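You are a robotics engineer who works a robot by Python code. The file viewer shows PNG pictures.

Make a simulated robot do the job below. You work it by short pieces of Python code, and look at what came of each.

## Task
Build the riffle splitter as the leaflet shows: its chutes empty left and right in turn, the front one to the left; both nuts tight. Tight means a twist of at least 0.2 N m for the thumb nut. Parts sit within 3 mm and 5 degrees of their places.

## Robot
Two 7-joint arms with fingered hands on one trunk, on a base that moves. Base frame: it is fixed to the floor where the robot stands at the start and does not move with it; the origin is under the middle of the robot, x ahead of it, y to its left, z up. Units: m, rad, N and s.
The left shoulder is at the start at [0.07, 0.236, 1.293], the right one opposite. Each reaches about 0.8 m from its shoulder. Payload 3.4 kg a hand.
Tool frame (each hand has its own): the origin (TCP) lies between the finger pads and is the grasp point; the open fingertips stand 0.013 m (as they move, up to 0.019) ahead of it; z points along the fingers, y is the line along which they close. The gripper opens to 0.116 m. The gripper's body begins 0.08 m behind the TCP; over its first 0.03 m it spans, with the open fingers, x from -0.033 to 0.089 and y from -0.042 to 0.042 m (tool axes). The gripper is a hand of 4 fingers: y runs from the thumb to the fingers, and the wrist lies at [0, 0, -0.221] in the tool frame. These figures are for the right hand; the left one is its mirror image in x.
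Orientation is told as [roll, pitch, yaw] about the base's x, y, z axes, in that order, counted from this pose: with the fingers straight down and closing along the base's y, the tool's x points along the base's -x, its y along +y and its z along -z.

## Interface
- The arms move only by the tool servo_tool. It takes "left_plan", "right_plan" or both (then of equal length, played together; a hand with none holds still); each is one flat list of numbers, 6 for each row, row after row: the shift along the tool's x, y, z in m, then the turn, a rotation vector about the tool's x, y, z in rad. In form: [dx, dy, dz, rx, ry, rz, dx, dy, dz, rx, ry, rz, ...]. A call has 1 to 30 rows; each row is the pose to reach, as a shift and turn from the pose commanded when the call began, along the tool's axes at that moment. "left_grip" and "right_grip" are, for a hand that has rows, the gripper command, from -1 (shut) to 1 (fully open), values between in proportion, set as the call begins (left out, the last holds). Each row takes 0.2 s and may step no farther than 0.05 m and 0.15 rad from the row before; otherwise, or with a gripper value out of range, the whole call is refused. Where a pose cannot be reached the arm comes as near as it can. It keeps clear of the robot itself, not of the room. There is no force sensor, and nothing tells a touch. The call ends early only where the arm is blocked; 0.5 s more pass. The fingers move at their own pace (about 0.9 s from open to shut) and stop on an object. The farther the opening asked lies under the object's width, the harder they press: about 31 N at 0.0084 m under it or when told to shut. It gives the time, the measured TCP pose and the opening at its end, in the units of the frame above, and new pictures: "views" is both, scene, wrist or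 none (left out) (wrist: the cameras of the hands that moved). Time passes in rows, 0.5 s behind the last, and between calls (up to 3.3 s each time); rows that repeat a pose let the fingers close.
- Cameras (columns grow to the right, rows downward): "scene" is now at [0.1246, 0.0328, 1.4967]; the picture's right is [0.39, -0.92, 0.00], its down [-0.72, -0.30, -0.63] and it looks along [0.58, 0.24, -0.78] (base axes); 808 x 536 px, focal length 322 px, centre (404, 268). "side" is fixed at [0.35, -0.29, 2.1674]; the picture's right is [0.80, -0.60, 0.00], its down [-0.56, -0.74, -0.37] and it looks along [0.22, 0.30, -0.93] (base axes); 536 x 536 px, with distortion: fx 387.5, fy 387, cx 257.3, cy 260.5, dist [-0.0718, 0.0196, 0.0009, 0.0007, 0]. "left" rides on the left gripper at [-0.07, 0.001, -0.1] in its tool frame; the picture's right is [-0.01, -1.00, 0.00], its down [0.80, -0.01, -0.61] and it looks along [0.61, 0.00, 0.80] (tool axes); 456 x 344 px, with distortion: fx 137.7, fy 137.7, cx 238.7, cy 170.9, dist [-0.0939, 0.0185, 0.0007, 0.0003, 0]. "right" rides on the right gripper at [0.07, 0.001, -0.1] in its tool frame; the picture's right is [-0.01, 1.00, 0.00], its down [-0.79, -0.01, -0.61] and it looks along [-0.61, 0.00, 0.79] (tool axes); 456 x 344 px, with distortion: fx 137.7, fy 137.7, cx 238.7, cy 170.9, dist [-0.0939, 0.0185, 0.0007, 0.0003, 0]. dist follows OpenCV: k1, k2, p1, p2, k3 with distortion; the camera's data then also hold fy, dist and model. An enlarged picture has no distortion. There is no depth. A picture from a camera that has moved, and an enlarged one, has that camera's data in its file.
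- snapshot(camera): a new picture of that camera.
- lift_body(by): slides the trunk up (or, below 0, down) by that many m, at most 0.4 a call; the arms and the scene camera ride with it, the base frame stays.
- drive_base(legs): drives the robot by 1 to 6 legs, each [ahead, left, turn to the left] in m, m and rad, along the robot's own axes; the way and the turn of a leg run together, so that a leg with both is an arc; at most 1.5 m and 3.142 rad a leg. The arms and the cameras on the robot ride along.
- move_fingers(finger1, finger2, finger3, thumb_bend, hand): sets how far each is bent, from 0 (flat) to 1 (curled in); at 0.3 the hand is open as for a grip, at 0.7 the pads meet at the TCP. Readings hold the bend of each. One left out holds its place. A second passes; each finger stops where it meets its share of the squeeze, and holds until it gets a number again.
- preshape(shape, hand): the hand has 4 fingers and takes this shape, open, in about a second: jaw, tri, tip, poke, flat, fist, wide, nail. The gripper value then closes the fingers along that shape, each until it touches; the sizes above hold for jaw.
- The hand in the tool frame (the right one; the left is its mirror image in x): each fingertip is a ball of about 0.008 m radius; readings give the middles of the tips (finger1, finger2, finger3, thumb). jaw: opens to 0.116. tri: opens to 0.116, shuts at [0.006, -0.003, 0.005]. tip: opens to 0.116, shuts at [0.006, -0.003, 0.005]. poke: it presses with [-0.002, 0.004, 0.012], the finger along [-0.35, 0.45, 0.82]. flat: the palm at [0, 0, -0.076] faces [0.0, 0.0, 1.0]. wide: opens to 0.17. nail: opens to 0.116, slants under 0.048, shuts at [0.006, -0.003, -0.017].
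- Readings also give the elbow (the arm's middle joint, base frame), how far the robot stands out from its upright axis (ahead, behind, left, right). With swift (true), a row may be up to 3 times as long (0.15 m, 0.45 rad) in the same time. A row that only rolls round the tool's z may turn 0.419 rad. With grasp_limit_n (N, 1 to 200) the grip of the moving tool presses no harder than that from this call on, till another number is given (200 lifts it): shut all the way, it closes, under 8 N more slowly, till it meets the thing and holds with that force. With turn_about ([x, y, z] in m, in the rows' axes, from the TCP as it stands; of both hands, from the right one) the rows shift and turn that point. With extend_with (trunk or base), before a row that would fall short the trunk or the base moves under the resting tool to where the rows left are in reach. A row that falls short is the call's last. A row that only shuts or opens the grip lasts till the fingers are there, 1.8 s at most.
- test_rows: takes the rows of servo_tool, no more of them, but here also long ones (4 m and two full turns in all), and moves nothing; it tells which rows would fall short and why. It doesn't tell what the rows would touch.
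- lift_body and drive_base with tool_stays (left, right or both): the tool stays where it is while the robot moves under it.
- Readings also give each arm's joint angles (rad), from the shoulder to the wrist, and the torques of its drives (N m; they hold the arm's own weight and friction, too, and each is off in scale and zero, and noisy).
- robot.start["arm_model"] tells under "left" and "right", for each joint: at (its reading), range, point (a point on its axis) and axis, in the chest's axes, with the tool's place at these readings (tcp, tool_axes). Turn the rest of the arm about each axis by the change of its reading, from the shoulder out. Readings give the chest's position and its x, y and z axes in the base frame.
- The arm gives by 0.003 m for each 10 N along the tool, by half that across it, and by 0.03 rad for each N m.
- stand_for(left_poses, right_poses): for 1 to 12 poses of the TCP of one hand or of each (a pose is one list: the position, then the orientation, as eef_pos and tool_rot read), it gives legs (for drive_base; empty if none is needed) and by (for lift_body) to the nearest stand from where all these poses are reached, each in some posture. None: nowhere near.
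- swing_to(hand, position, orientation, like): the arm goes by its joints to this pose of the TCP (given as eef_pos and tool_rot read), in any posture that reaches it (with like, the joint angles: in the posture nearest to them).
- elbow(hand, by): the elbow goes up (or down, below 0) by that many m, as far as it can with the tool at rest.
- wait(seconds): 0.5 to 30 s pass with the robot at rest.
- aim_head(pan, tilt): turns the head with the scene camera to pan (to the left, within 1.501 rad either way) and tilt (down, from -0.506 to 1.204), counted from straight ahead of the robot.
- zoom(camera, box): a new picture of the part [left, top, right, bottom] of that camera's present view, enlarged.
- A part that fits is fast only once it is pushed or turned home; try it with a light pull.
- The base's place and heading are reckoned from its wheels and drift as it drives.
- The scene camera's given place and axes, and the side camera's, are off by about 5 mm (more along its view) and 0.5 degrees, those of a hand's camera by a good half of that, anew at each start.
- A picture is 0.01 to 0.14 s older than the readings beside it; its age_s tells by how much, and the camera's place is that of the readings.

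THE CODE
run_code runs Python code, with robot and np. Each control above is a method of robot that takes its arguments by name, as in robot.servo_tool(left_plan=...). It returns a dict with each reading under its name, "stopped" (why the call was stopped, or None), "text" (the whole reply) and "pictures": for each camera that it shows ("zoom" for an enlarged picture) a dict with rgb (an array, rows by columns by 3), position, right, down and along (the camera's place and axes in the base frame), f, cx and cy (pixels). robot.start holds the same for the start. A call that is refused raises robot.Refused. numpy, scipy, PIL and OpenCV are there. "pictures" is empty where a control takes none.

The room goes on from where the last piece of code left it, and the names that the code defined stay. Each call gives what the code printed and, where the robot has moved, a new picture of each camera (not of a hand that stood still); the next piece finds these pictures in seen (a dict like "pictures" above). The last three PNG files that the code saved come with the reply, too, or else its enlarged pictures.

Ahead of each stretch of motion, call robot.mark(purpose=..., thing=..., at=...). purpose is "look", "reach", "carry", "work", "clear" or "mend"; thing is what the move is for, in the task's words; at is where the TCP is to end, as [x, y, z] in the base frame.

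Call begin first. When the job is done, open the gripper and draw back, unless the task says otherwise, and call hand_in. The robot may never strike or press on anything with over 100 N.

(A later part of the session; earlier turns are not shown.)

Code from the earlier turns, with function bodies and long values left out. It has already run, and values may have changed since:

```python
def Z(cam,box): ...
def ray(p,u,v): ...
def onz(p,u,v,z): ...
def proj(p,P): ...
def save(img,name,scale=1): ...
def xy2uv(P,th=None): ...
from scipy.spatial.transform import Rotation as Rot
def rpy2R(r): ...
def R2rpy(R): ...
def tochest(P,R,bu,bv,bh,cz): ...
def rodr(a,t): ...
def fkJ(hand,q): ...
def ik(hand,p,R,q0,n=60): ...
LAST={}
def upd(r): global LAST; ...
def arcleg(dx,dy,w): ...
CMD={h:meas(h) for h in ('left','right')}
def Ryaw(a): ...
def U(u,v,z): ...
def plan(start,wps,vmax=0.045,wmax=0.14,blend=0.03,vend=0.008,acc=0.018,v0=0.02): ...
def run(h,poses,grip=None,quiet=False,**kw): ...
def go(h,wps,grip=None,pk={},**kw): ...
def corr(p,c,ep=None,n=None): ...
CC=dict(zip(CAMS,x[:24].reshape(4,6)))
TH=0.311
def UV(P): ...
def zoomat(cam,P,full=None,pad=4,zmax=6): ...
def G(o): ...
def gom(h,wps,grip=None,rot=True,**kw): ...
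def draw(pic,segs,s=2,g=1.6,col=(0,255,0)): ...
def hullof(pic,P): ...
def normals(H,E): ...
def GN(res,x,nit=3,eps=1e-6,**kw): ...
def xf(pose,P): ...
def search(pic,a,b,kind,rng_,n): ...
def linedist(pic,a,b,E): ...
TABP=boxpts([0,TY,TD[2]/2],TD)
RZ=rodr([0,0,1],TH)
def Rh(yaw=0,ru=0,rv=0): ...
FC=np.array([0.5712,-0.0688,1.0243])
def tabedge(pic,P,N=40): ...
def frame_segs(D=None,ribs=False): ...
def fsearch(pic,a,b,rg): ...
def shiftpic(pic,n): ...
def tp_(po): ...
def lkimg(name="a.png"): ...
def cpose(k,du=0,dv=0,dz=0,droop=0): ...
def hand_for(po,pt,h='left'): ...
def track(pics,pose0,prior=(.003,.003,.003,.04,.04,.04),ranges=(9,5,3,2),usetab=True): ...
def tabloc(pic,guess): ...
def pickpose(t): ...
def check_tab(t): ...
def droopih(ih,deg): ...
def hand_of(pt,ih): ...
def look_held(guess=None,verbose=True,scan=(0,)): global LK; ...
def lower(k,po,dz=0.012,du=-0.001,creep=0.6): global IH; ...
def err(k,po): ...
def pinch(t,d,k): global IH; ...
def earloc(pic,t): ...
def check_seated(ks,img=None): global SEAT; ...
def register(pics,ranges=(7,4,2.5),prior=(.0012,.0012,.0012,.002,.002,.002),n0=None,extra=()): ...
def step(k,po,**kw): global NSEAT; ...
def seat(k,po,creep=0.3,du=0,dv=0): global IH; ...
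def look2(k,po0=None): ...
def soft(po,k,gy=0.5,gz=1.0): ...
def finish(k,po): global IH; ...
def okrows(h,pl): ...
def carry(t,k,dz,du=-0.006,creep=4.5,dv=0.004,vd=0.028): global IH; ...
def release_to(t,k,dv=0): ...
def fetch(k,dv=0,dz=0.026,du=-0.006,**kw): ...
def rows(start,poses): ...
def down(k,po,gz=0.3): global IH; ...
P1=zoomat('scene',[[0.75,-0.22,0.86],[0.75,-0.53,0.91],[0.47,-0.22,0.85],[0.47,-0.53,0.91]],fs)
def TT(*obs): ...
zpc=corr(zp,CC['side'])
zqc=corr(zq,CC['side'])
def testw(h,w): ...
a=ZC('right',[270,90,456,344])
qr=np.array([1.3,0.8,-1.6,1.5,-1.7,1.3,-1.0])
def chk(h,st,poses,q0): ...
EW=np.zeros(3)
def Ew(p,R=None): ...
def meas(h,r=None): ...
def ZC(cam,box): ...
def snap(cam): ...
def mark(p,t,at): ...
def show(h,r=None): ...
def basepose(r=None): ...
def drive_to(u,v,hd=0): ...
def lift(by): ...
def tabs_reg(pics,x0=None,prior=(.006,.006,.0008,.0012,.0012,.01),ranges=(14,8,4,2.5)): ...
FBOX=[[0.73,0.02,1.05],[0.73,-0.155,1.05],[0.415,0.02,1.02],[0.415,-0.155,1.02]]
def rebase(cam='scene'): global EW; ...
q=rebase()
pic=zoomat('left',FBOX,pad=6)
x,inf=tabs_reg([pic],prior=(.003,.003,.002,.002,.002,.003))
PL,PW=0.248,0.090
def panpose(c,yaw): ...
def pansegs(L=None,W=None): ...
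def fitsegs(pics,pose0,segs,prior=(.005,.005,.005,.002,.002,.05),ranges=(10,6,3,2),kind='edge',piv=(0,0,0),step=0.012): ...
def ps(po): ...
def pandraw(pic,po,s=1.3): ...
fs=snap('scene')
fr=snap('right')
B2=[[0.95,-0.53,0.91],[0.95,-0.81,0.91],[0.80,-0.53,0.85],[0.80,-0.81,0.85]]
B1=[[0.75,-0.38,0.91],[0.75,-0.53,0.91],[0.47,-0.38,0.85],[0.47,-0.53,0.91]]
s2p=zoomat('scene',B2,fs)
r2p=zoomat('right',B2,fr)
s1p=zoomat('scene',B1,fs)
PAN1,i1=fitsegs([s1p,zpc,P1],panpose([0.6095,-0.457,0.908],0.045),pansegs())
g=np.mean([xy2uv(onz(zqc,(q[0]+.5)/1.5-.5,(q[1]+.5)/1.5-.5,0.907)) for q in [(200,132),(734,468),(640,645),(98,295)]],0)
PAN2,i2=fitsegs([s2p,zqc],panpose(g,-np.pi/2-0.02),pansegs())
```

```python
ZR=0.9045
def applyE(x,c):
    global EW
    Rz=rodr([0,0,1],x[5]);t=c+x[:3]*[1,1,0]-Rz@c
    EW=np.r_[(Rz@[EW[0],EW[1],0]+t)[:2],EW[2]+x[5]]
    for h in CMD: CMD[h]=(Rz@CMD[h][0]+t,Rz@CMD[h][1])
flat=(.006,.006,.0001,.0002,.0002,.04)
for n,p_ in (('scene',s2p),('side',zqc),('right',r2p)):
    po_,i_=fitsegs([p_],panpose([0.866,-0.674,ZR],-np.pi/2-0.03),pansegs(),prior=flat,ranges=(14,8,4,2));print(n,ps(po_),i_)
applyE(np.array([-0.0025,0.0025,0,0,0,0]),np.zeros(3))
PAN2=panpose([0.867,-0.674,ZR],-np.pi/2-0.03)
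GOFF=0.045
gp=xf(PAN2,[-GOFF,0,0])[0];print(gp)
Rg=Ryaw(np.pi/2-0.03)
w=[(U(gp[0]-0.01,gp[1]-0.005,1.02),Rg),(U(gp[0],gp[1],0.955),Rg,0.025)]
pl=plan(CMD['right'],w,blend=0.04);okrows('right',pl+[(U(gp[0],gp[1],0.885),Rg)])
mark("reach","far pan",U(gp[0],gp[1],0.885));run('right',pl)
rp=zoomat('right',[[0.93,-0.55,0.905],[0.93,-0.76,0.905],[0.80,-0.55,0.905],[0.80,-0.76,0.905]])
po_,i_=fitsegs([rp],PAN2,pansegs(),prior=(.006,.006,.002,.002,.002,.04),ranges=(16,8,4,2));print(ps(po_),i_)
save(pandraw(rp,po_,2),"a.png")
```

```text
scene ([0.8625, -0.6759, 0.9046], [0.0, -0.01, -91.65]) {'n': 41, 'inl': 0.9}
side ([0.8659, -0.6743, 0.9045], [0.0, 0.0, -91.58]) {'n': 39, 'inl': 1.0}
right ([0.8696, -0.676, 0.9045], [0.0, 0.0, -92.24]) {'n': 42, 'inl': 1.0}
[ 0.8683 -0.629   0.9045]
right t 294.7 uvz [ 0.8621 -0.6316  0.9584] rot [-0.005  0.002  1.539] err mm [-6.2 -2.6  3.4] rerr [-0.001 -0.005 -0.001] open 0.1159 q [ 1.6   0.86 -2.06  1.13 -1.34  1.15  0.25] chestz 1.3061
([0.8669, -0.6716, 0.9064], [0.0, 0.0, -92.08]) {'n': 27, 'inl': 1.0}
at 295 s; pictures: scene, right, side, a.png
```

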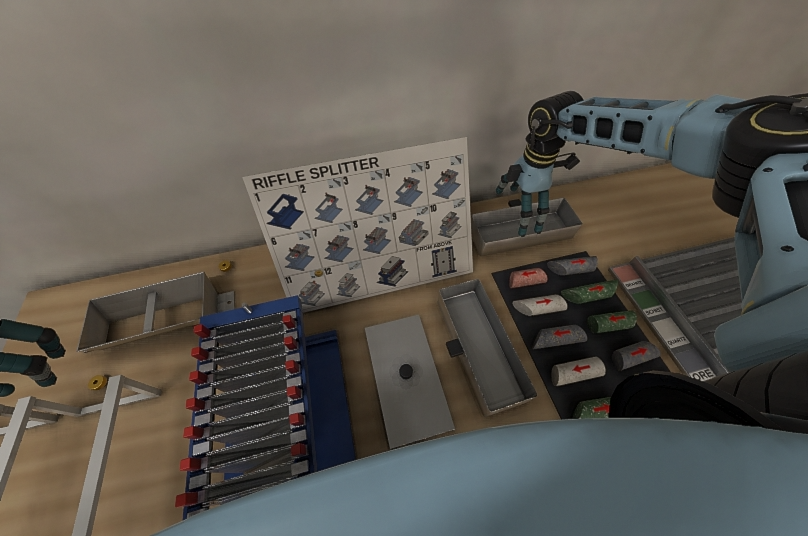

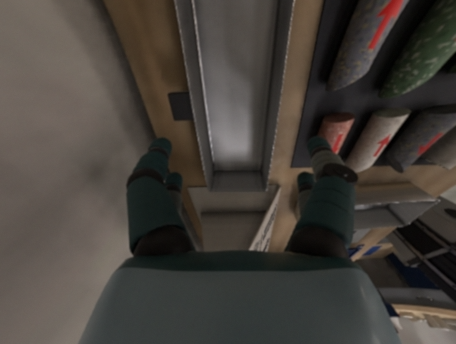

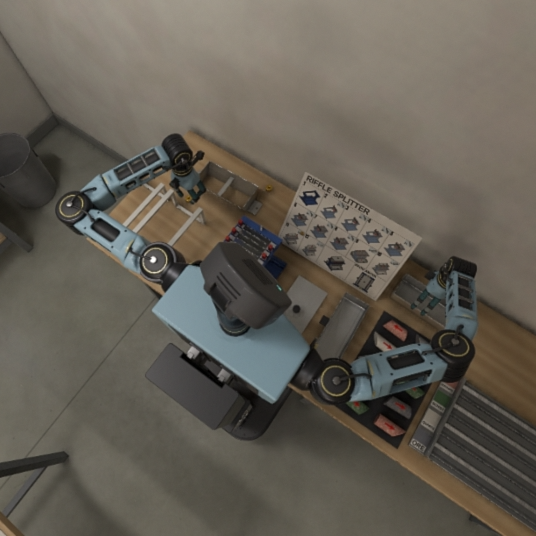

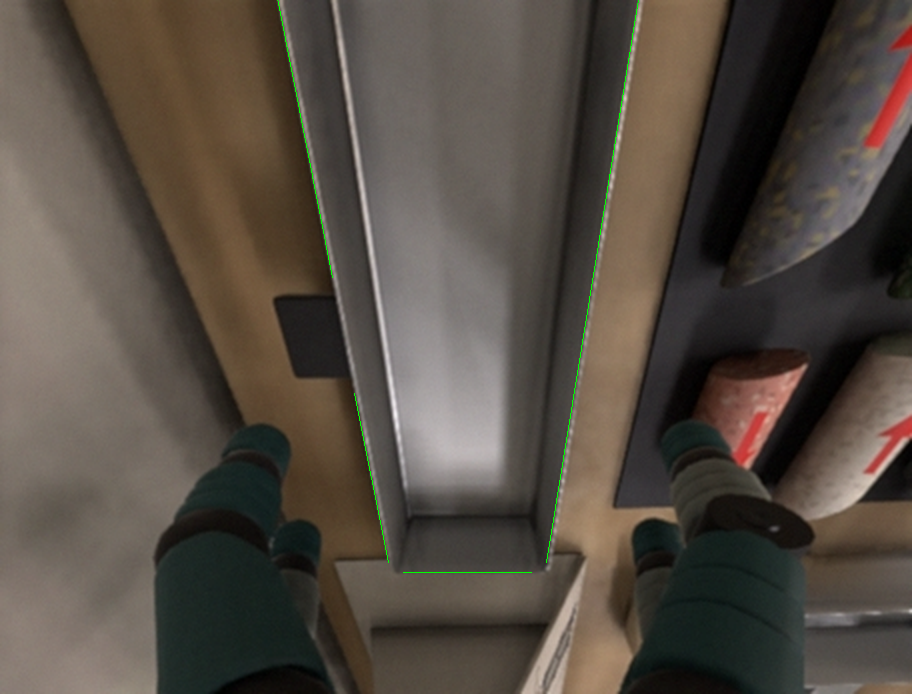

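```python
PAN2=po_
print('handle',[xy2uv(onz(rp,q[0]/2,q[1]/2,0.899)).round(4) for q in [(274,298),(293,376),(332,296),(347,377)]])
p,R=meas('right');CMD0=CMD['right']
gp=xf(PAN2,[-0.0455,0,0])[0];yaw=np.arctan2(PAN2[1][1,0],PAN2[1][0,0])+np.pi
Rg=Ryaw(yaw)
gom('right',[(U(gp[0],gp[1],0.925),Rg,0.015),(U(gp[0],gp[1],0.891),Rg,0.015)],rot=False,pk=dict(v0=0.008,vend=0.005,blend=0.015))
r=run('right',[CMD['right']],grip=-1);print(r['right_fingertips'])
mark("carry","far pan",U(0.615,-0.205,0.90))
p,R=CMD['right'];r=go('right',[(p+[0,0,0.03],R,0.012)],pk=dict(v0=0.005,vend=0.008));print(r['right_fingertips'])
rp=zoomat('right',[[0.93,-0.55,0.935],[0.93,-0.76,0.935],[0.80,-0.55,0.935],[0.80,-0.76,0.935]]);sp=zoomat('scene',[[0.95,-0.53,0.95],[0.95,-0.81,0.95],[0.80,-0.53,0.85],[0.80,-0.81,0.85]])
po_,i_=fitsegs([rp],(PAN2[0]+[0,0,0.03],PAN2[1]),pansegs(),prior=(.004,.004,.003,.03,.03,.03),ranges=(16,8,4,2));print(ps(po_),i_)
save(np.hstack([pandraw(rp,po_,536/347)[:536],pandraw(sp,po_,1)]),"a.png")
```

```text
handle [array([ 0.937, -0.687,  0.899]), array([ 0.9393, -0.6587,  0.899 ]), array([ 0.9151, -0.6868,  0.899 ]), array([ 0.9167, -0.6575,  0.899 ])]
right t 296.5 uvz [ 0.869  -0.626   0.8911] rot [-0.002  0.002  1.533] err mm [-5.7 -2.5  3.5] rerr [-0.001 -0.002 -0.001] open 0.1159 q [ 1.41  0.71 -2.03  0.9  -1.3   1.05  0.18] chestz 1.3061
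right t 298.7 uvz [ 0.8687 -0.6261  0.8914] rot [-0.007  0.001  1.533] err mm [-6.1 -2.6  3.8] rerr [ 0.001 -0.007 -0.001] open 0.0862 q [ 1.41  0.72 -2.04  0.91 -1.3   1.04  0.18] chestz 1.3068
[[0.0185, 0.0554, 0.0066], [-0.0189, 0.0562, 0.0057], [-0.0187, -0.0473, 0.0052], [0.0191, -0.0467, 0.0049]]
right t 300.0 uvz [ 0.87   -0.6262  0.9206] rot [-0.002 -0.008  1.535] err mm [-4.7 -2.7  3. ] rerr [0.008 0.    0.001] open 0.0861 q [ 1.51  0.77 -2.08  1.   -1.28  1.08  0.21] chestz 1.3052
[[0.0185, 0.0554, 0.0066], [-0.0189, 0.0562, 0.0057], [-0.0187, -0.0473, 0.0052], [0.0191, -0.0467, 0.0049]]
([0.8667, -0.6706, 0.9374], [-1.02, 0.13, -91.53]) {'n': 13, 'inl': 1.0}
at 300 s; pictures: scene, right, side, a.png
```

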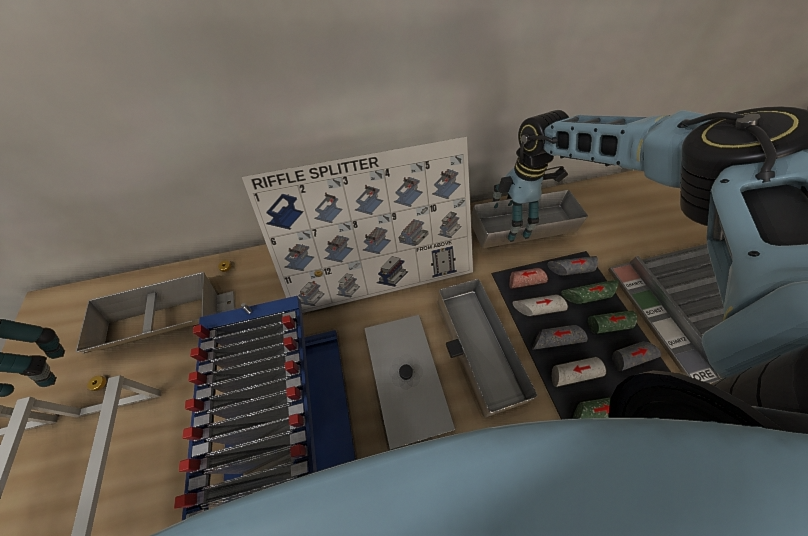

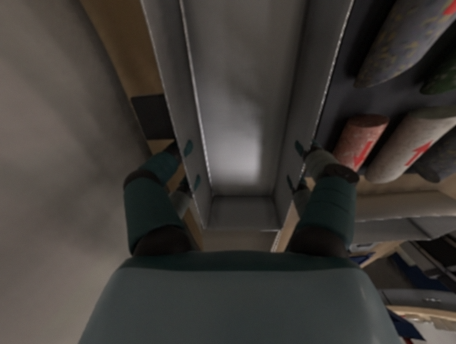

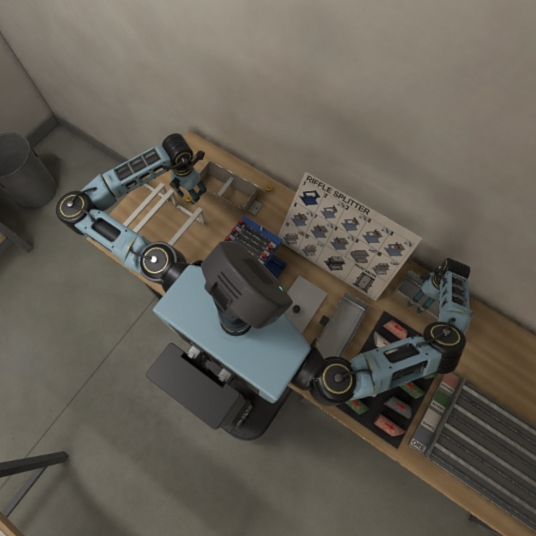

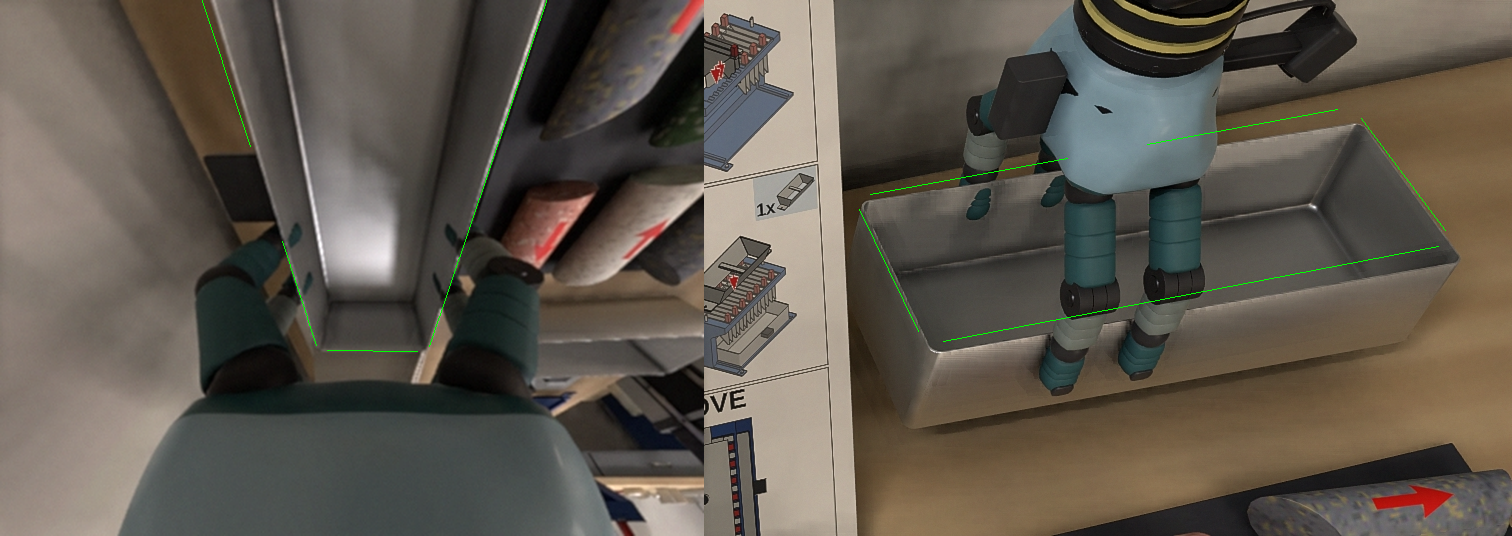

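```python
CC['right']=CC['right']+np.array([0.0035,0,0,0,0,0])
pm,Rm=meas('right')
PANH=(np.array([0.0455,0.0043,-0.0135]),Rm.T@RZ@PAN2[1])   # pan in the right hand
w=[(U(0.86,-0.63,1.0),CMD['right'][1],0.03),(U(0.72,-0.63,1.01),Ryaw(np.pi/2-0.35)),(U(0.655,-0.50,1.01),Ryaw(0))]
pl=plan(CMD['right'],w,blend=0.05,vmax=0.04,v0=0.01);okrows('right',pl);run('right',pl)
drive_to(0.24,-0.02)
upd(robot.aim_head(pan=0.0,tilt=1.0))
q=rebase();print(EW);show('right');show('left');print(LAST['right_fingertips'])
pic=zoomat('left',FBOX,pad=6);x,inf=tabs_reg([pic],prior=(.003,.003,.002,.002,.002,.003));print('left cam',(x*1000).round(1),inf)
pic=zoomat('right',FBOX,pad=6);x2,inf=tabs_reg([pic],prior=(.003,.003,.002,.002,.002,.003));print('right cam',(x2*1000).round(1),inf)
save(draw(q,frame_segs(),1.0),"a.png")
```

```text
right t 304.0 uvz [ 0.6492 -0.5011  1.0123] rot [-0.003 -0.008 -0.003] err mm [-5.8 -1.1  2.3] rerr [-0.    -0.009 -0.003] open 0.0863 q [ 1.79  1.34 -2.08  2.36 -1.76  1.33  2.6 ] chestz 1.3073
base [ 0.2423 -0.0139  0.    ] 0.0004 None
rebase [ 0.1  4.9 -0.   0.5 -1.2  1.7] {'tabs': 14, 'n': 360, 'inl': 0.86}
[0.0032 0.0022 0.0001]
right t 307.8 uvz [ 0.5826 -0.2687  1.0129] rot [-0.    -0.006 -0.002] err mm [-7.8  0.1  2.9] rerr [ 0.002 -0.006 -0.002] open 0.0858 q [ 1.79  1.34 -2.08  2.36 -1.75  1.32  2.6 ] chestz 1.3063
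left t 307.8 uvz [0.5926 0.4062 1.0958] rot [0.004 0.003 0.   ] err mm [-2.4 -3.3  0.8] rerr [ 0.003  0.004 -0.002] open 0.0313 q [ 1.79  1.73 -1.74  2.14 -1.58  1.63 -1.16] chestz 1.3063
[[0.0185, 0.0554, 0.0066], [-0.0196, 0.0547, 0.0059], [-0.0187, -0.0473, 0.0052], [0.0191, -0.0467, 0.0049]]
left cam [-2.5  3.1 -0.2 -0.2  0.6 -1.5] {'tabs': 1, 'n': 35, 'inl': 0.71}
right cam [ 1.6 -8.8 -0.3  1.6 -2.3  2.9] {'tabs': 4, 'n': 96, 'inl': 0.91}
at 308 s; pictures: scene, right, left, side, a.png
```

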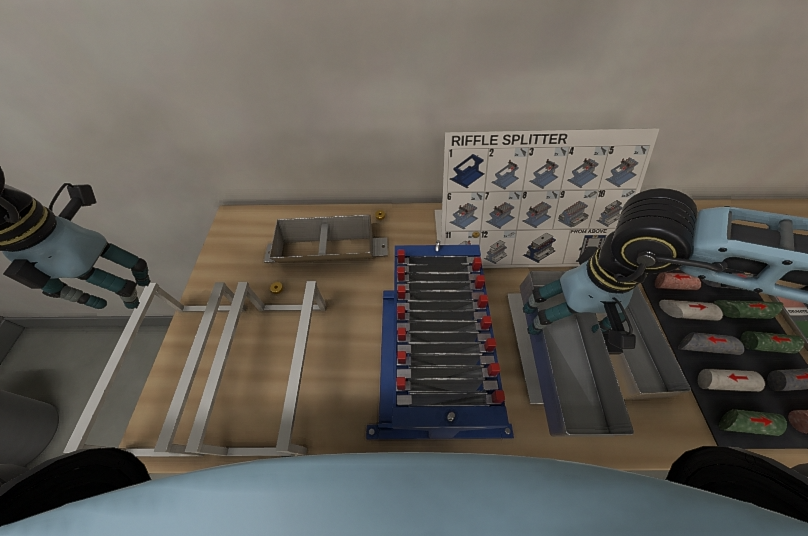

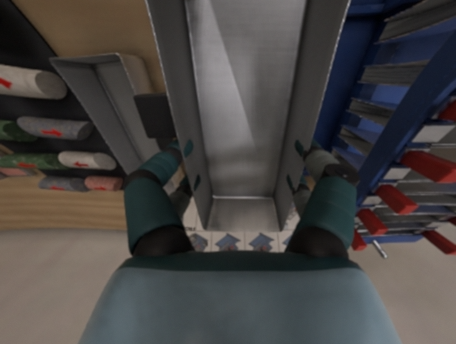

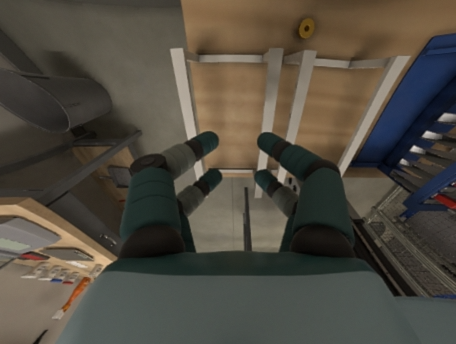

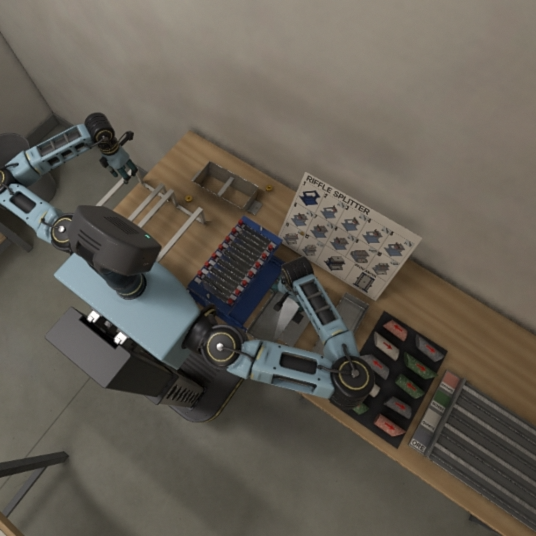

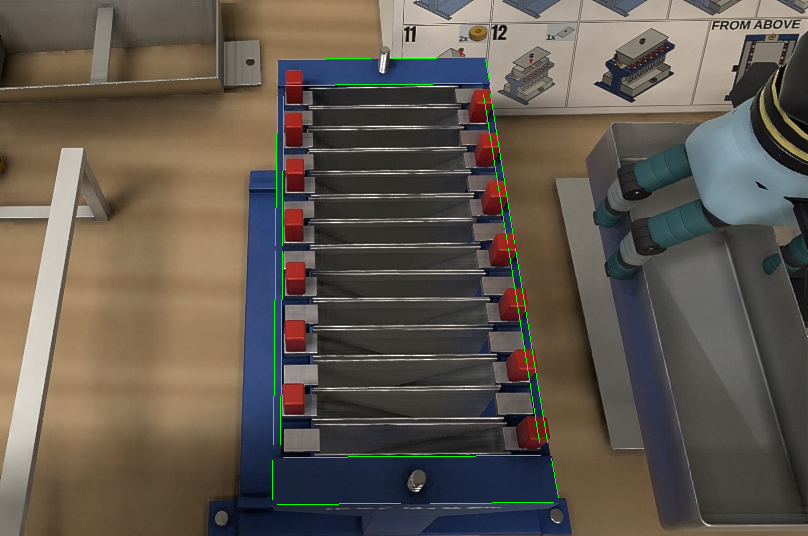

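```python
PHT=0.0545
def pan_now(h,ph,verbose=True,img="a.png",side=True):
    p,R=meas(h);po=(RZ.T@(p+R@ph[0]),RZ.T@R@ph[1]);box=xf(po,[[sx*0.13,sy*0.06,z] for sx in(1,-1) for sy in(1,-1) for z in(0,-0.06)])
    fs=snap('scene');fp=zoomat('scene',FBOX,fs,pad=10);x,inf=tabs_reg([fp],prior=(.001,.001,.0008,.0012,.0012,.0015),ranges=(5,4,2.5))
    sp=shiftpic(zoomat('scene',box,fs),x)
    ps_,i1=fitsegs([sp],po,pansegs(),prior=(.008,.008,.001,.01,.01,.02),ranges=(16,8,4,2));print('hand says',ps(po),'\nscene',ps(ps_),i1,(x*1000).round(1))
    ims=[pandraw(sp,ps_,1.2)]
    if side:
        fd=snap('side');fp=zoomat('side',FBOX,fd,pad=10);x,inf=tabs_reg([fp],prior=(.002,.002,.001,.001,.001,.0015),ranges=(5,4,2.5));dp=shiftpic(zoomat('side',box,fd),x)
        pd,i2=fitsegs([dp],ps_,pansegs(),prior=(.005,.005,.001,.01,.01,.02),ranges=(8,4,2));print('side',ps(pd),i2,(x*1000).round(1))
        pj,i3=fitsegs([sp,dp],ps_,pansegs(),prior=(.005,.005,.003,.02,.02,.02),ranges=(5,3,2));print('both',ps(pj),i3)
        ims=[pandraw(sp,pj,1.2),pandraw(dp,pj,1.2)];ps_=pj
    if img: save(np.hstack(ims),img)
    return ps_
pp2=pan_now('right',PANH)
```

```text
hand says ([0.537, -0.2643, 1.0261], [-0.11, -0.11, 179.84]) 
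scene ([0.5331, -0.2673, 1.0262], [-2.29, 2.43, 179.71]) {'n': 38, 'inl': 1.0} [ 0.2  0.   0.   0.5 -0.9  0.2]
side ([0.5325, -0.269, 1.0258], [-2.34, 1.75, -179.48]) {'n': 35, 'inl': 1.0} [-0.1 -2.2  3.9  0.   0.3 -1. ]
both ([0.5335, -0.2686, 1.024], [-1.4, 3.97, -179.58]) {'n': 77, 'inl': 0.99}
at 308 s; pictures: a.png
```

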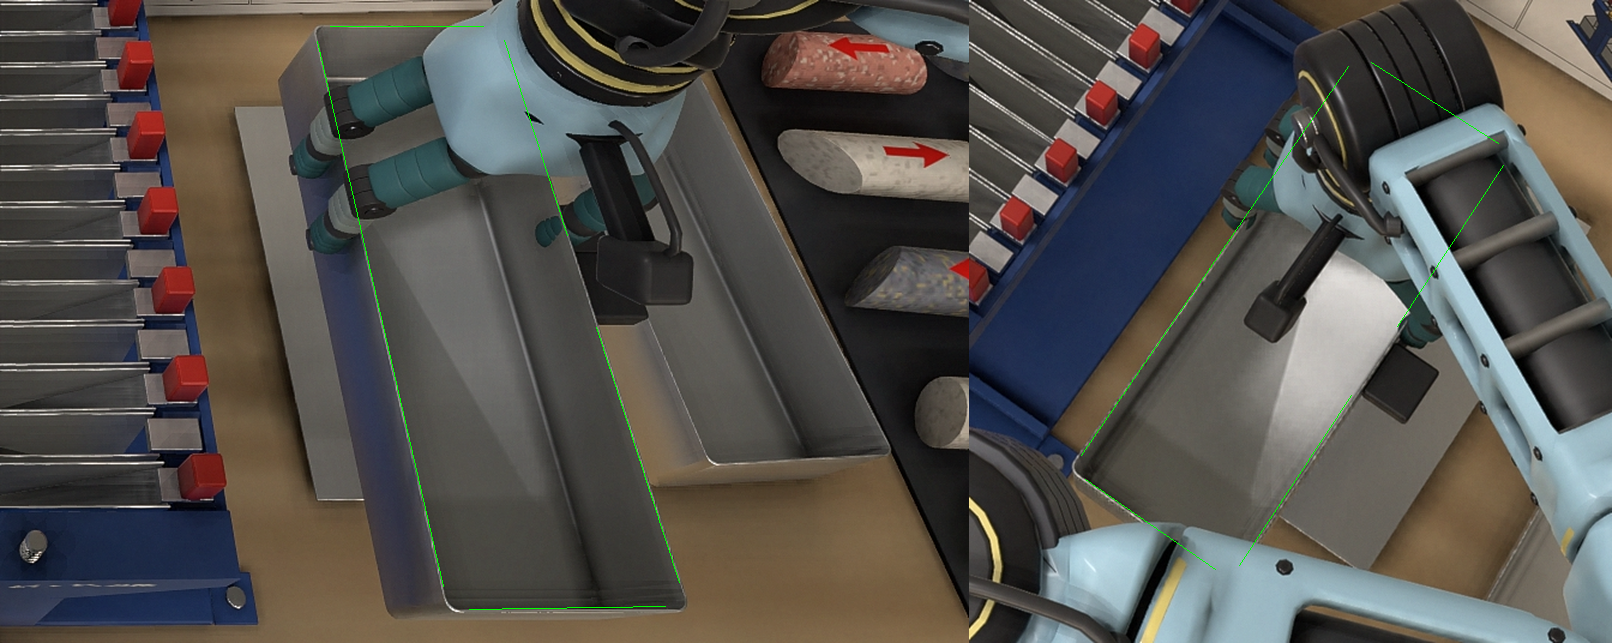

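```python
def mixpan(po,pitch,roll):
    e=Rot.from_matrix(po[1]).as_euler('xyz');return (po[0],Rot.from_euler('xyz',[np.radians(roll),np.radians(pitch),e[2]]).as_matrix())
def ph_of(h,po):
    p,R=meas(h);return (R.T@(RZ@po[0]-p),R.T@RZ@po[1])
pp2=mixpan((np.array([0.5335,-0.268,1.024]),pp2[1]),3.2,-1.2);PANH=ph_of('right',pp2)
def pant(sg,v,zb,du=0,pitch=0): return (np.array([FC[0]+du,FC[1]+sg*v,zb+PHT]),Rot.from_euler('xyz',[0,np.radians(pitch),0 if sg>0 else np.pi]).as_matrix())
t1=hand_for(pp2,pant(-1,0.166,0.935),'right');t2=hand_for(pp2,pant(-1,0.159,0.874,pitch=-0.5),'right')
mark("carry","far pan",hand_for(pp2,pant(-1,0.128,0.854),'right')[0])
pl=plan(CMD['right'],[(*t1,0.025),(*t2,0.018)],blend=0.03,v0=0.01,vend=0.005);okrows('right',pl);run('right',pl)
pp2=pan_now('right',PANH)
rp=ZC('right',[100,0,380,240]);save(np.clip(rp['rgb']*1.7,0,255),"b.png",2)
```

```text
right t 309.8 uvz [ 0.6195 -0.2285  0.9119] rot [-0.023  0.06  -0.007] err mm [-7.5  0.8  1. ] rerr [-0.    -0.005  0.002] open 0.0858 q [ 1.57  0.93 -2.14  2.01 -1.78  1.11  2.7 ] chestz 1.304
hand says ([0.5713, -0.2274, 0.9262], [0.08, -0.59, -179.8]) 
scene ([0.5729, -0.223, 0.9277], [-0.05, 0.0, -177.73]) {'n': 31, 'inl': 0.97} [ 0.1  0.2 -0.1  0.4 -1.1  0. ]
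side ([0.5727, -0.2253, 0.9275], [-0.08, -2.83, -177.61]) {'n': 23, 'inl': 0.96} [-0.2 -2.1  4.1 -0.   0.4 -1.7]
both ([0.5734, -0.2234, 0.9266], [-0.21, 0.22, -177.72]) {'n': 53, 'inl': 1.0}
at 310 s; pictures: scene, right, side, a.png, b.png
```

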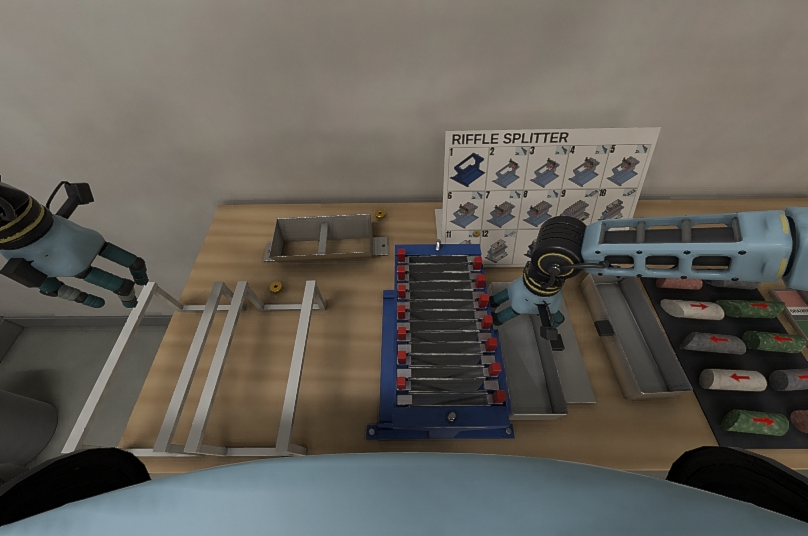

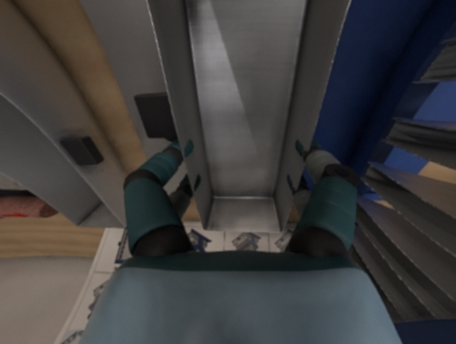

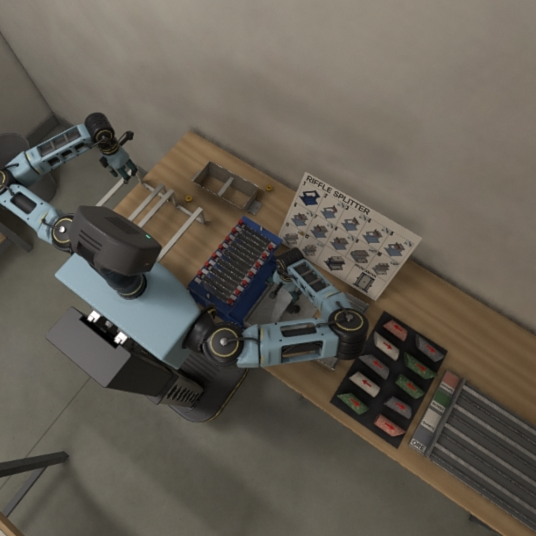

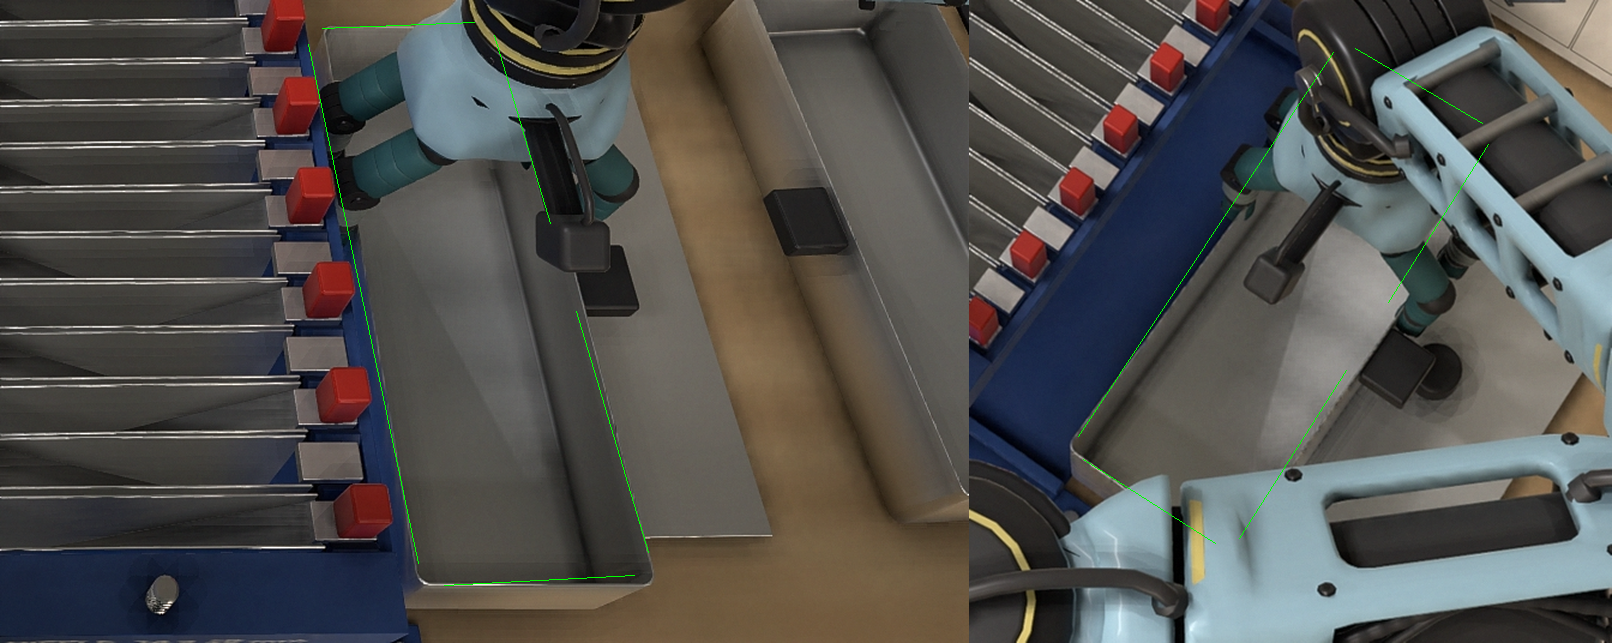

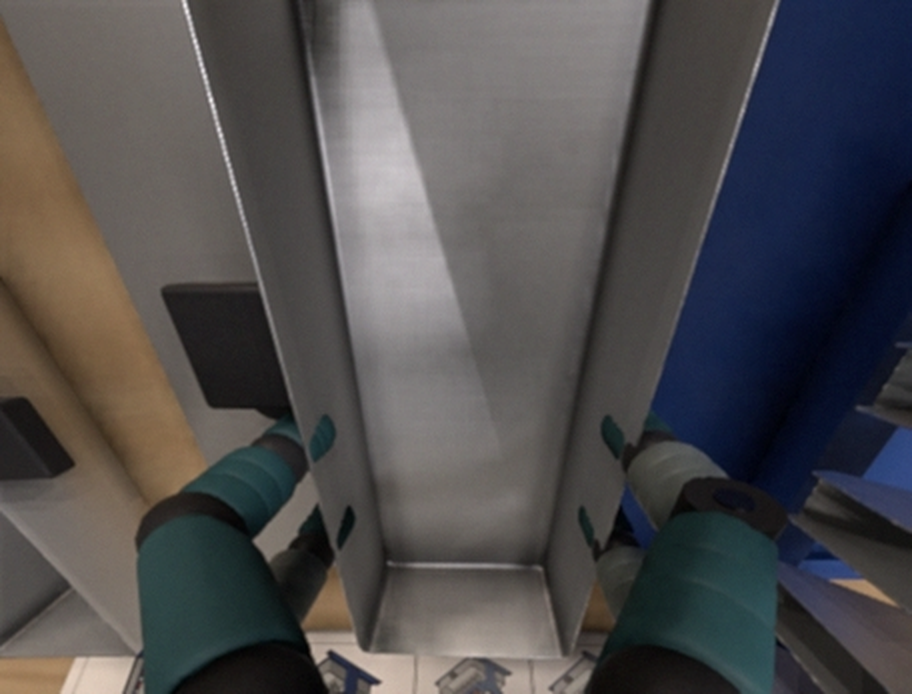

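```python
def pan_now(h,ph,sel=(0,1,3,4),img="a.png",po=None):
    if po is None: p,R=meas(h);po=(RZ.T@(p+R@ph[0]),RZ.T@R@ph[1])
    box=xf(po,[[sx*0.14,sy*0.06,z] for sx in(1,-1) for sy in(1,-1) for z in(0,-0.06)])
    fs=snap('scene');fp=zoomat('scene',FBOX,fs,pad=10);x,inf=tabs_reg([fp],prior=(.001,.001,.0008,.0012,.0012,.0015),ranges=(5,4,2.5))
    sp=shiftpic(zoomat('scene',box,fs),x);S=pansegs();S=[S[i] for i in sel]
    ps_,i1=fitsegs([sp],po,S,prior=(.006,.006,.0007,.003,.012,.01),ranges=(12,6,3,2));print('expected',ps(po),'\nscene',ps(ps_),i1)
    gs=[((FC[0]+s*0.1275,FC[1]+t*0.109,0.865),(FC[0]+s*0.1275,FC[1]+t*0.02,0.865)) for s in(1,-1) for t in(1,-1)]
    bot=[tuple(xf(ps_,np.array(sg)-[0,0,PHT])) for sg in pansegs()[3:]]
    if img: save(draw(sp,[tuple(xf(ps_,sg)) for sg in S]+gs+bot,1.5),img)
    global SP;SP=sp
    return ps_
pp2=pan_now('right',PANH)
```

```text
expected ([0.5713, -0.2274, 0.9262], [0.08, -0.59, -179.8]) 
scene ([0.5728, -0.2235, 0.9269], [0.09, 0.81, -177.61]) {'n': 20, 'inl': 1.0}
at 310 s; pictures: a.png
```

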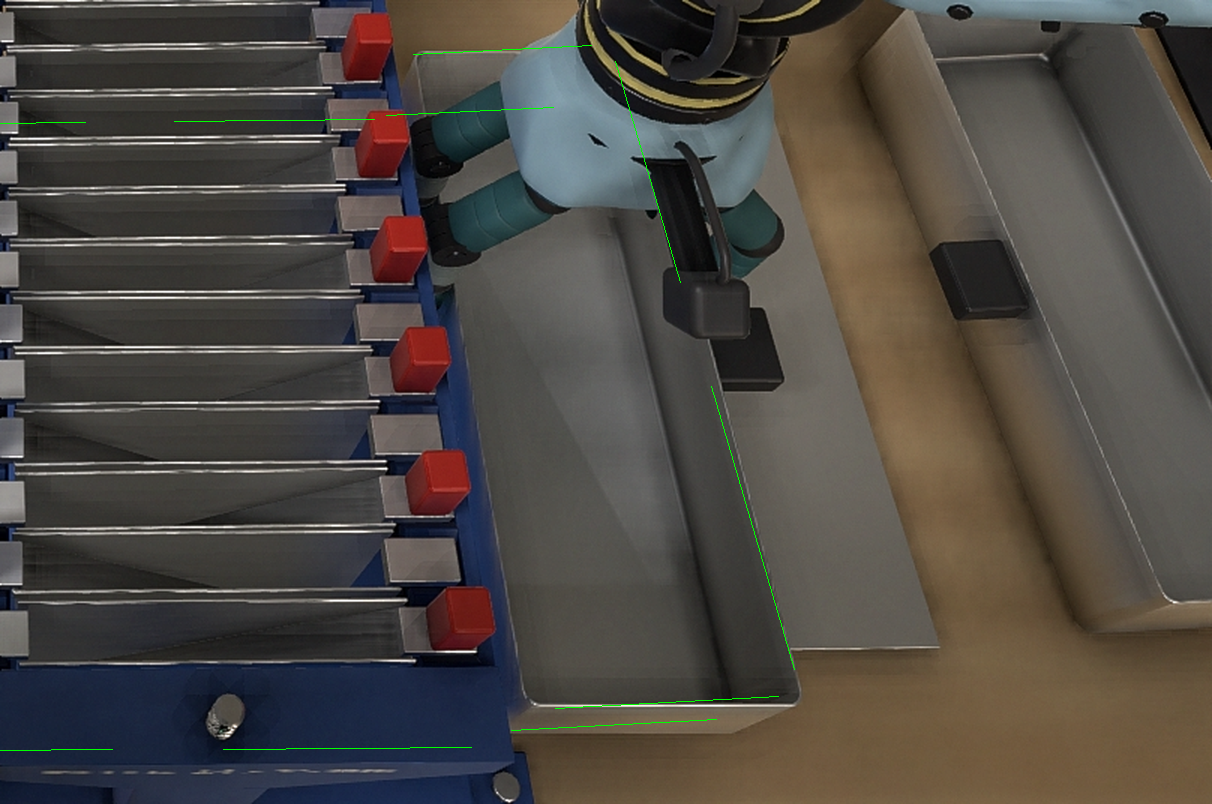

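```python
def at(pic,s,q,z): return xy2uv(onz(pic,(q[0]+.5)/s-.5,(q[1]+.5)/s-.5,z)).round(4)
for n,q,z in [('near L',(545,705),.9262),('near R',(785,704),.9262),('far L',(425,52),.9262),('far R',(520,50),.9262),('outer mid',(722,392),.9262),('outer near',(798,680),.9262),('inner far',(414,62),.9262),('inner near',(523,690),.9262),('near bottom',(600,733),.874)]: print(n,at(SP,1.5,q,z))
po=(np.array([0.5713,-0.2274,0.9262]),pant(-1,0,0)[1])
S=[((0.03,0.045,0),(0.116,0.045,0)),((0.124,-0.037,0),(0.124,0.037,0)),((-0.124,-0.04,0),(-0.124,-0.005,0))]
print(ps(fitsegs([SP],po,S,prior=(.004,.004,.0007,.003,.012,.01),ranges=(7,4,2),step=0.006)[0]))
```

```text
near L [ 0.4483 -0.1881  0.9262]
near R [ 0.448  -0.2667  0.9262]
far L [ 0.6976 -0.1871  0.9262]
far R [ 0.698  -0.2265  0.9262]
outer mid [ 0.5527 -0.2728  0.9262]
outer near [ 0.4553 -0.273   0.9262]
inner far [ 0.6928 -0.1818  0.9262]
inner near [ 0.4529 -0.1817  0.9262]
near bottom [ 0.4468 -0.2219  0.874 ]
([0.5726, -0.2274, 0.9269], [-0.04, 0.91, -179.95])
at 310 s; pictures: none, as the robot has not moved
```

```python
pp2=(np.array([0.5728,-0.2274,0.9262]),Rot.from_euler('xyz',[0,np.radians(0.3),np.pi]).as_matrix());PANH=ph_of('right',pp2)
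def pant2(sg,v,zb,roll=0,pitch=0):
    R=Rot.from_rotvec([-sg*np.radians(roll),0,0]).as_matrix()@pant(sg,0,0,0,pitch)[1];return (np.array([FC[0],FC[1]+sg*v,zb])+R@[0,0,PHT],R)
w=[(*hand_for(pp2,pant2(-1,0.149,0.8625),'right'),0.007),(*hand_for(pp2,pant2(-1,0.129,0.860,1.0),'right'),0.008),(*hand_for(pp2,pant2(-1,0.126,0.853,3.0),'right'),0.005)]
go('right',w,pk=dict(v0=0.005,vend=0.003,blend=0.008))
mark("clear","far pan",CMD['right'][0]+[0,0,0.04])
r=run('right',[CMD['right']],grip=G(0.108));print(r['right_fingertips'])
fs=snap('scene');sp=zoomat('scene',[[0.72,-0.1,0.92],[0.72,-0.33,0.92],[0.42,-0.1,0.85],[0.42,-0.33,0.85]],fs);save(np.clip(sp['rgb']*1.7,0,255),"a.png",1.3)
dp=zoomat('side',[[0.72,-0.1,0.92],[0.72,-0.3,0.92],[0.42,-0.1,0.85],[0.42,-0.3,0.85]]);save(np.clip(dp['rgb']*1.7,0,255),"b.png",1.5)
```

```text
right t 312.0 uvz [ 0.6175 -0.1978  0.8985] rot [ 0.022  0.051 -0.007] err mm [-7.9  0.9  6.7] rerr [-0.003 -0.021 -0.001] open 0.0858 q [ 1.51  0.86 -2.11  1.98 -1.81  1.05  2.75] chestz 1.3034
right t 313.6 uvz [ 0.6172 -0.1989  0.8949] rot [ 0.033  0.069 -0.01 ] err mm [-8.2 -0.2  3.1] rerr [ 0.002 -0.    -0.005] open 0.109 q [ 1.5   0.86 -2.11  1.96 -1.78  1.04  2.73] chestz 1.3044
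[[0.0193, 0.0637, 0.0053], [-0.0184, 0.0656, 0.0052], [-0.0192, -0.0618, 0.0049], [0.0183, -0.0622, 0.0038]]
at 314 s; pictures: scene, right, side, a.png, b.png
```

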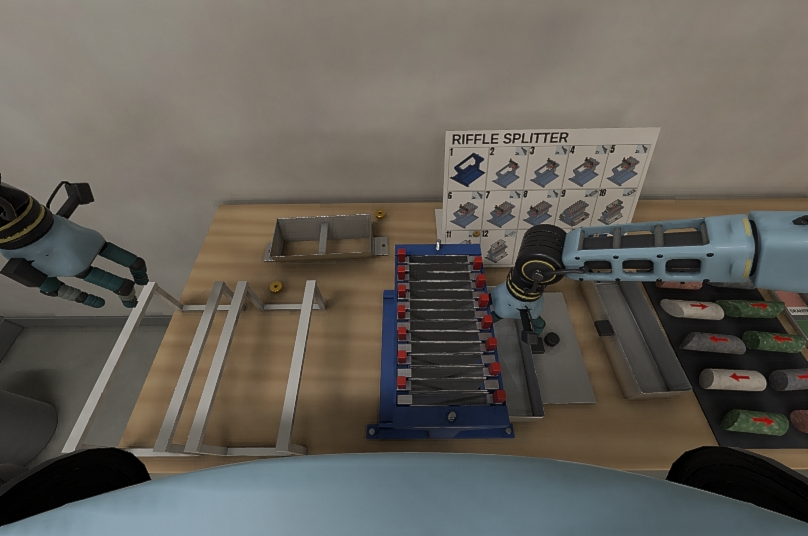

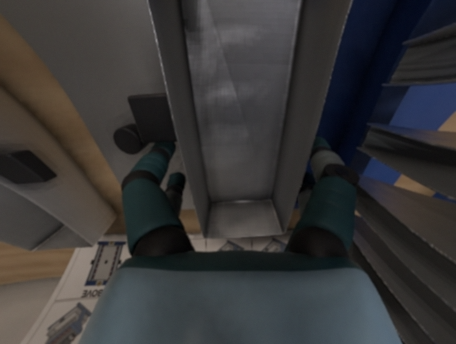

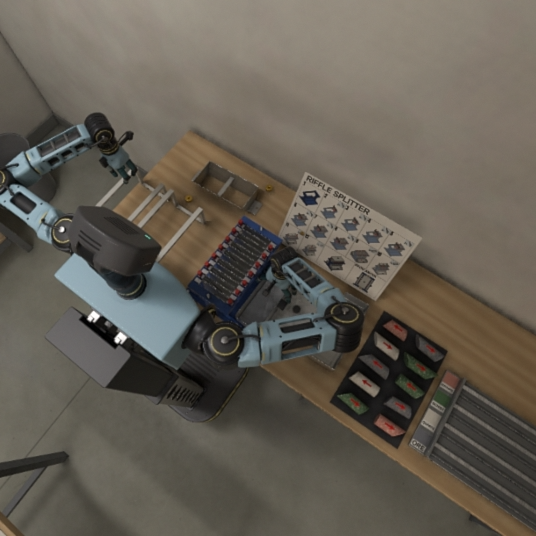

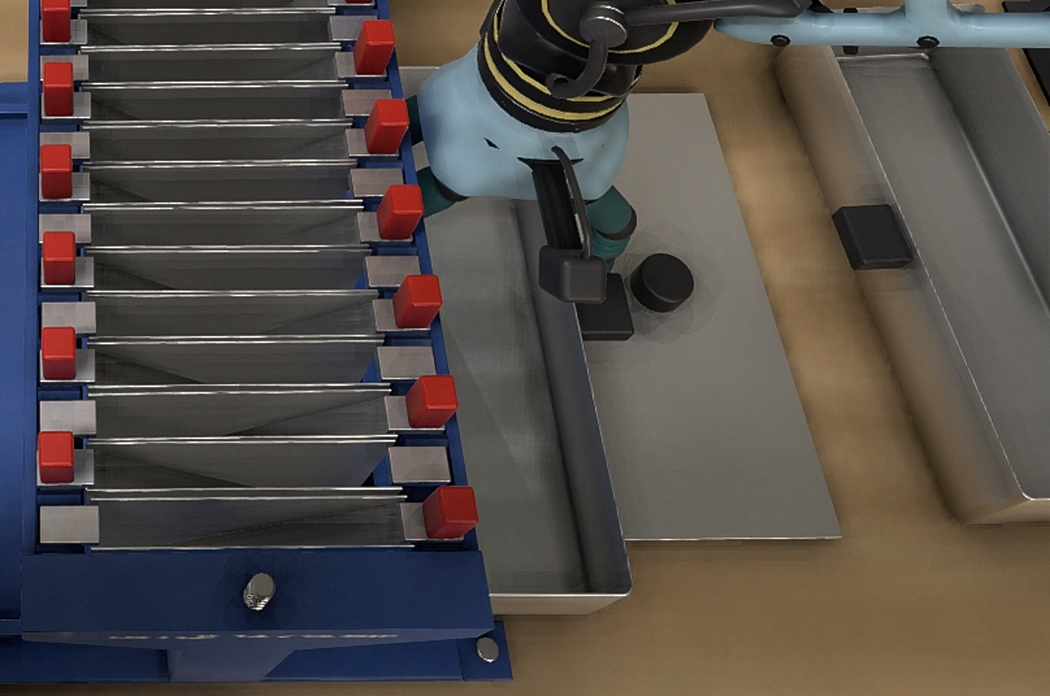

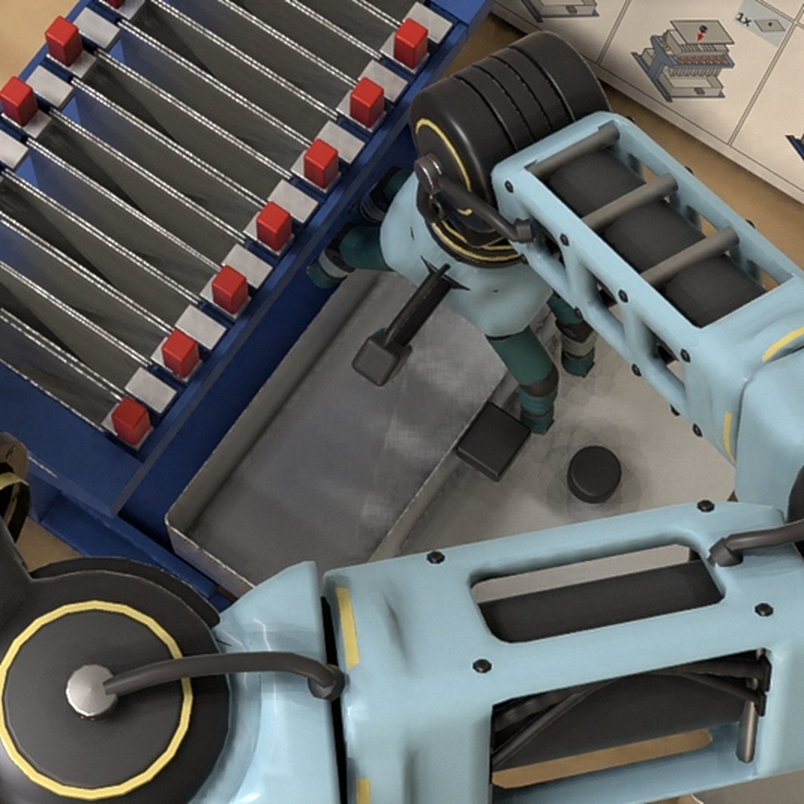

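```python
def off(h): 
    p,R=meas(h);return CMD[h][0]-p
p,R=CMD['right'];o=off('right');Rr=RZ@rodr([1,0,0],0.11)@RZ.T@R
def pushpose(h,sg,vtip,z,tilt):
    R=Rh(np.pi/2,-sg*np.radians(tilt));xin=-0.019 if h=='right' else 0.019
    return (U(FC[0],FC[1]+sg*vtip,z)-R@[xin,0,0.005],R)
P0,Rp=pushpose('right',-1,0.190,0.886,6)
w=[(p+RZ@[0,-0.004,0.02],R,0.01),(p+RZ@[0,-0.006,0.042],Rr,0.012),(p+RZ@[-0.01,-0.065,0.055],Rr,0.025),(P0+o+[0,0,0.055],Rp),(P0+o,Rp,0.015)]
pl=plan(CMD['right'],w,blend=0.014,v0=0.006,vend=0.005);okrows('right',pl)
mark("reach","far pan",P0);run('right',pl)
p,R=meas('right');print([xy2uv(p+R@np.array(t)) for t in LAST['right_fingertips']])
rp=ZC('right',[60,0,420,272]);save(np.clip(rp['rgb']*1.7,0,255),"a.png",2)
sp=zoomat('scene',[[0.72,-0.1,0.92],[0.72,-0.33,0.92],[0.42,-0.1,0.85],[0.42,-0.33,0.85]]);save(np.clip(sp['rgb']*1.7,0,255),"b.png",1.3)
```

```text
right t 319.2 uvz [ 0.5693 -0.279   0.8898] rot [-0.004 -0.102  1.564] err mm [-10.1  -0.9   4. ] rerr [-0.001 -0.005 -0.007] open 0.1067 q [ 1.4   1.28 -2.11  2.14 -1.99  0.94  0.98] chestz 1.3096
[array([ 0.5071, -0.2971,  0.8837]), array([ 0.5065, -0.2589,  0.8878]), array([ 0.6312, -0.2598,  0.8871]), array([ 0.6314, -0.2972,  0.8844])]
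at 319 s; pictures: scene, right, side, a.png, b.png
```

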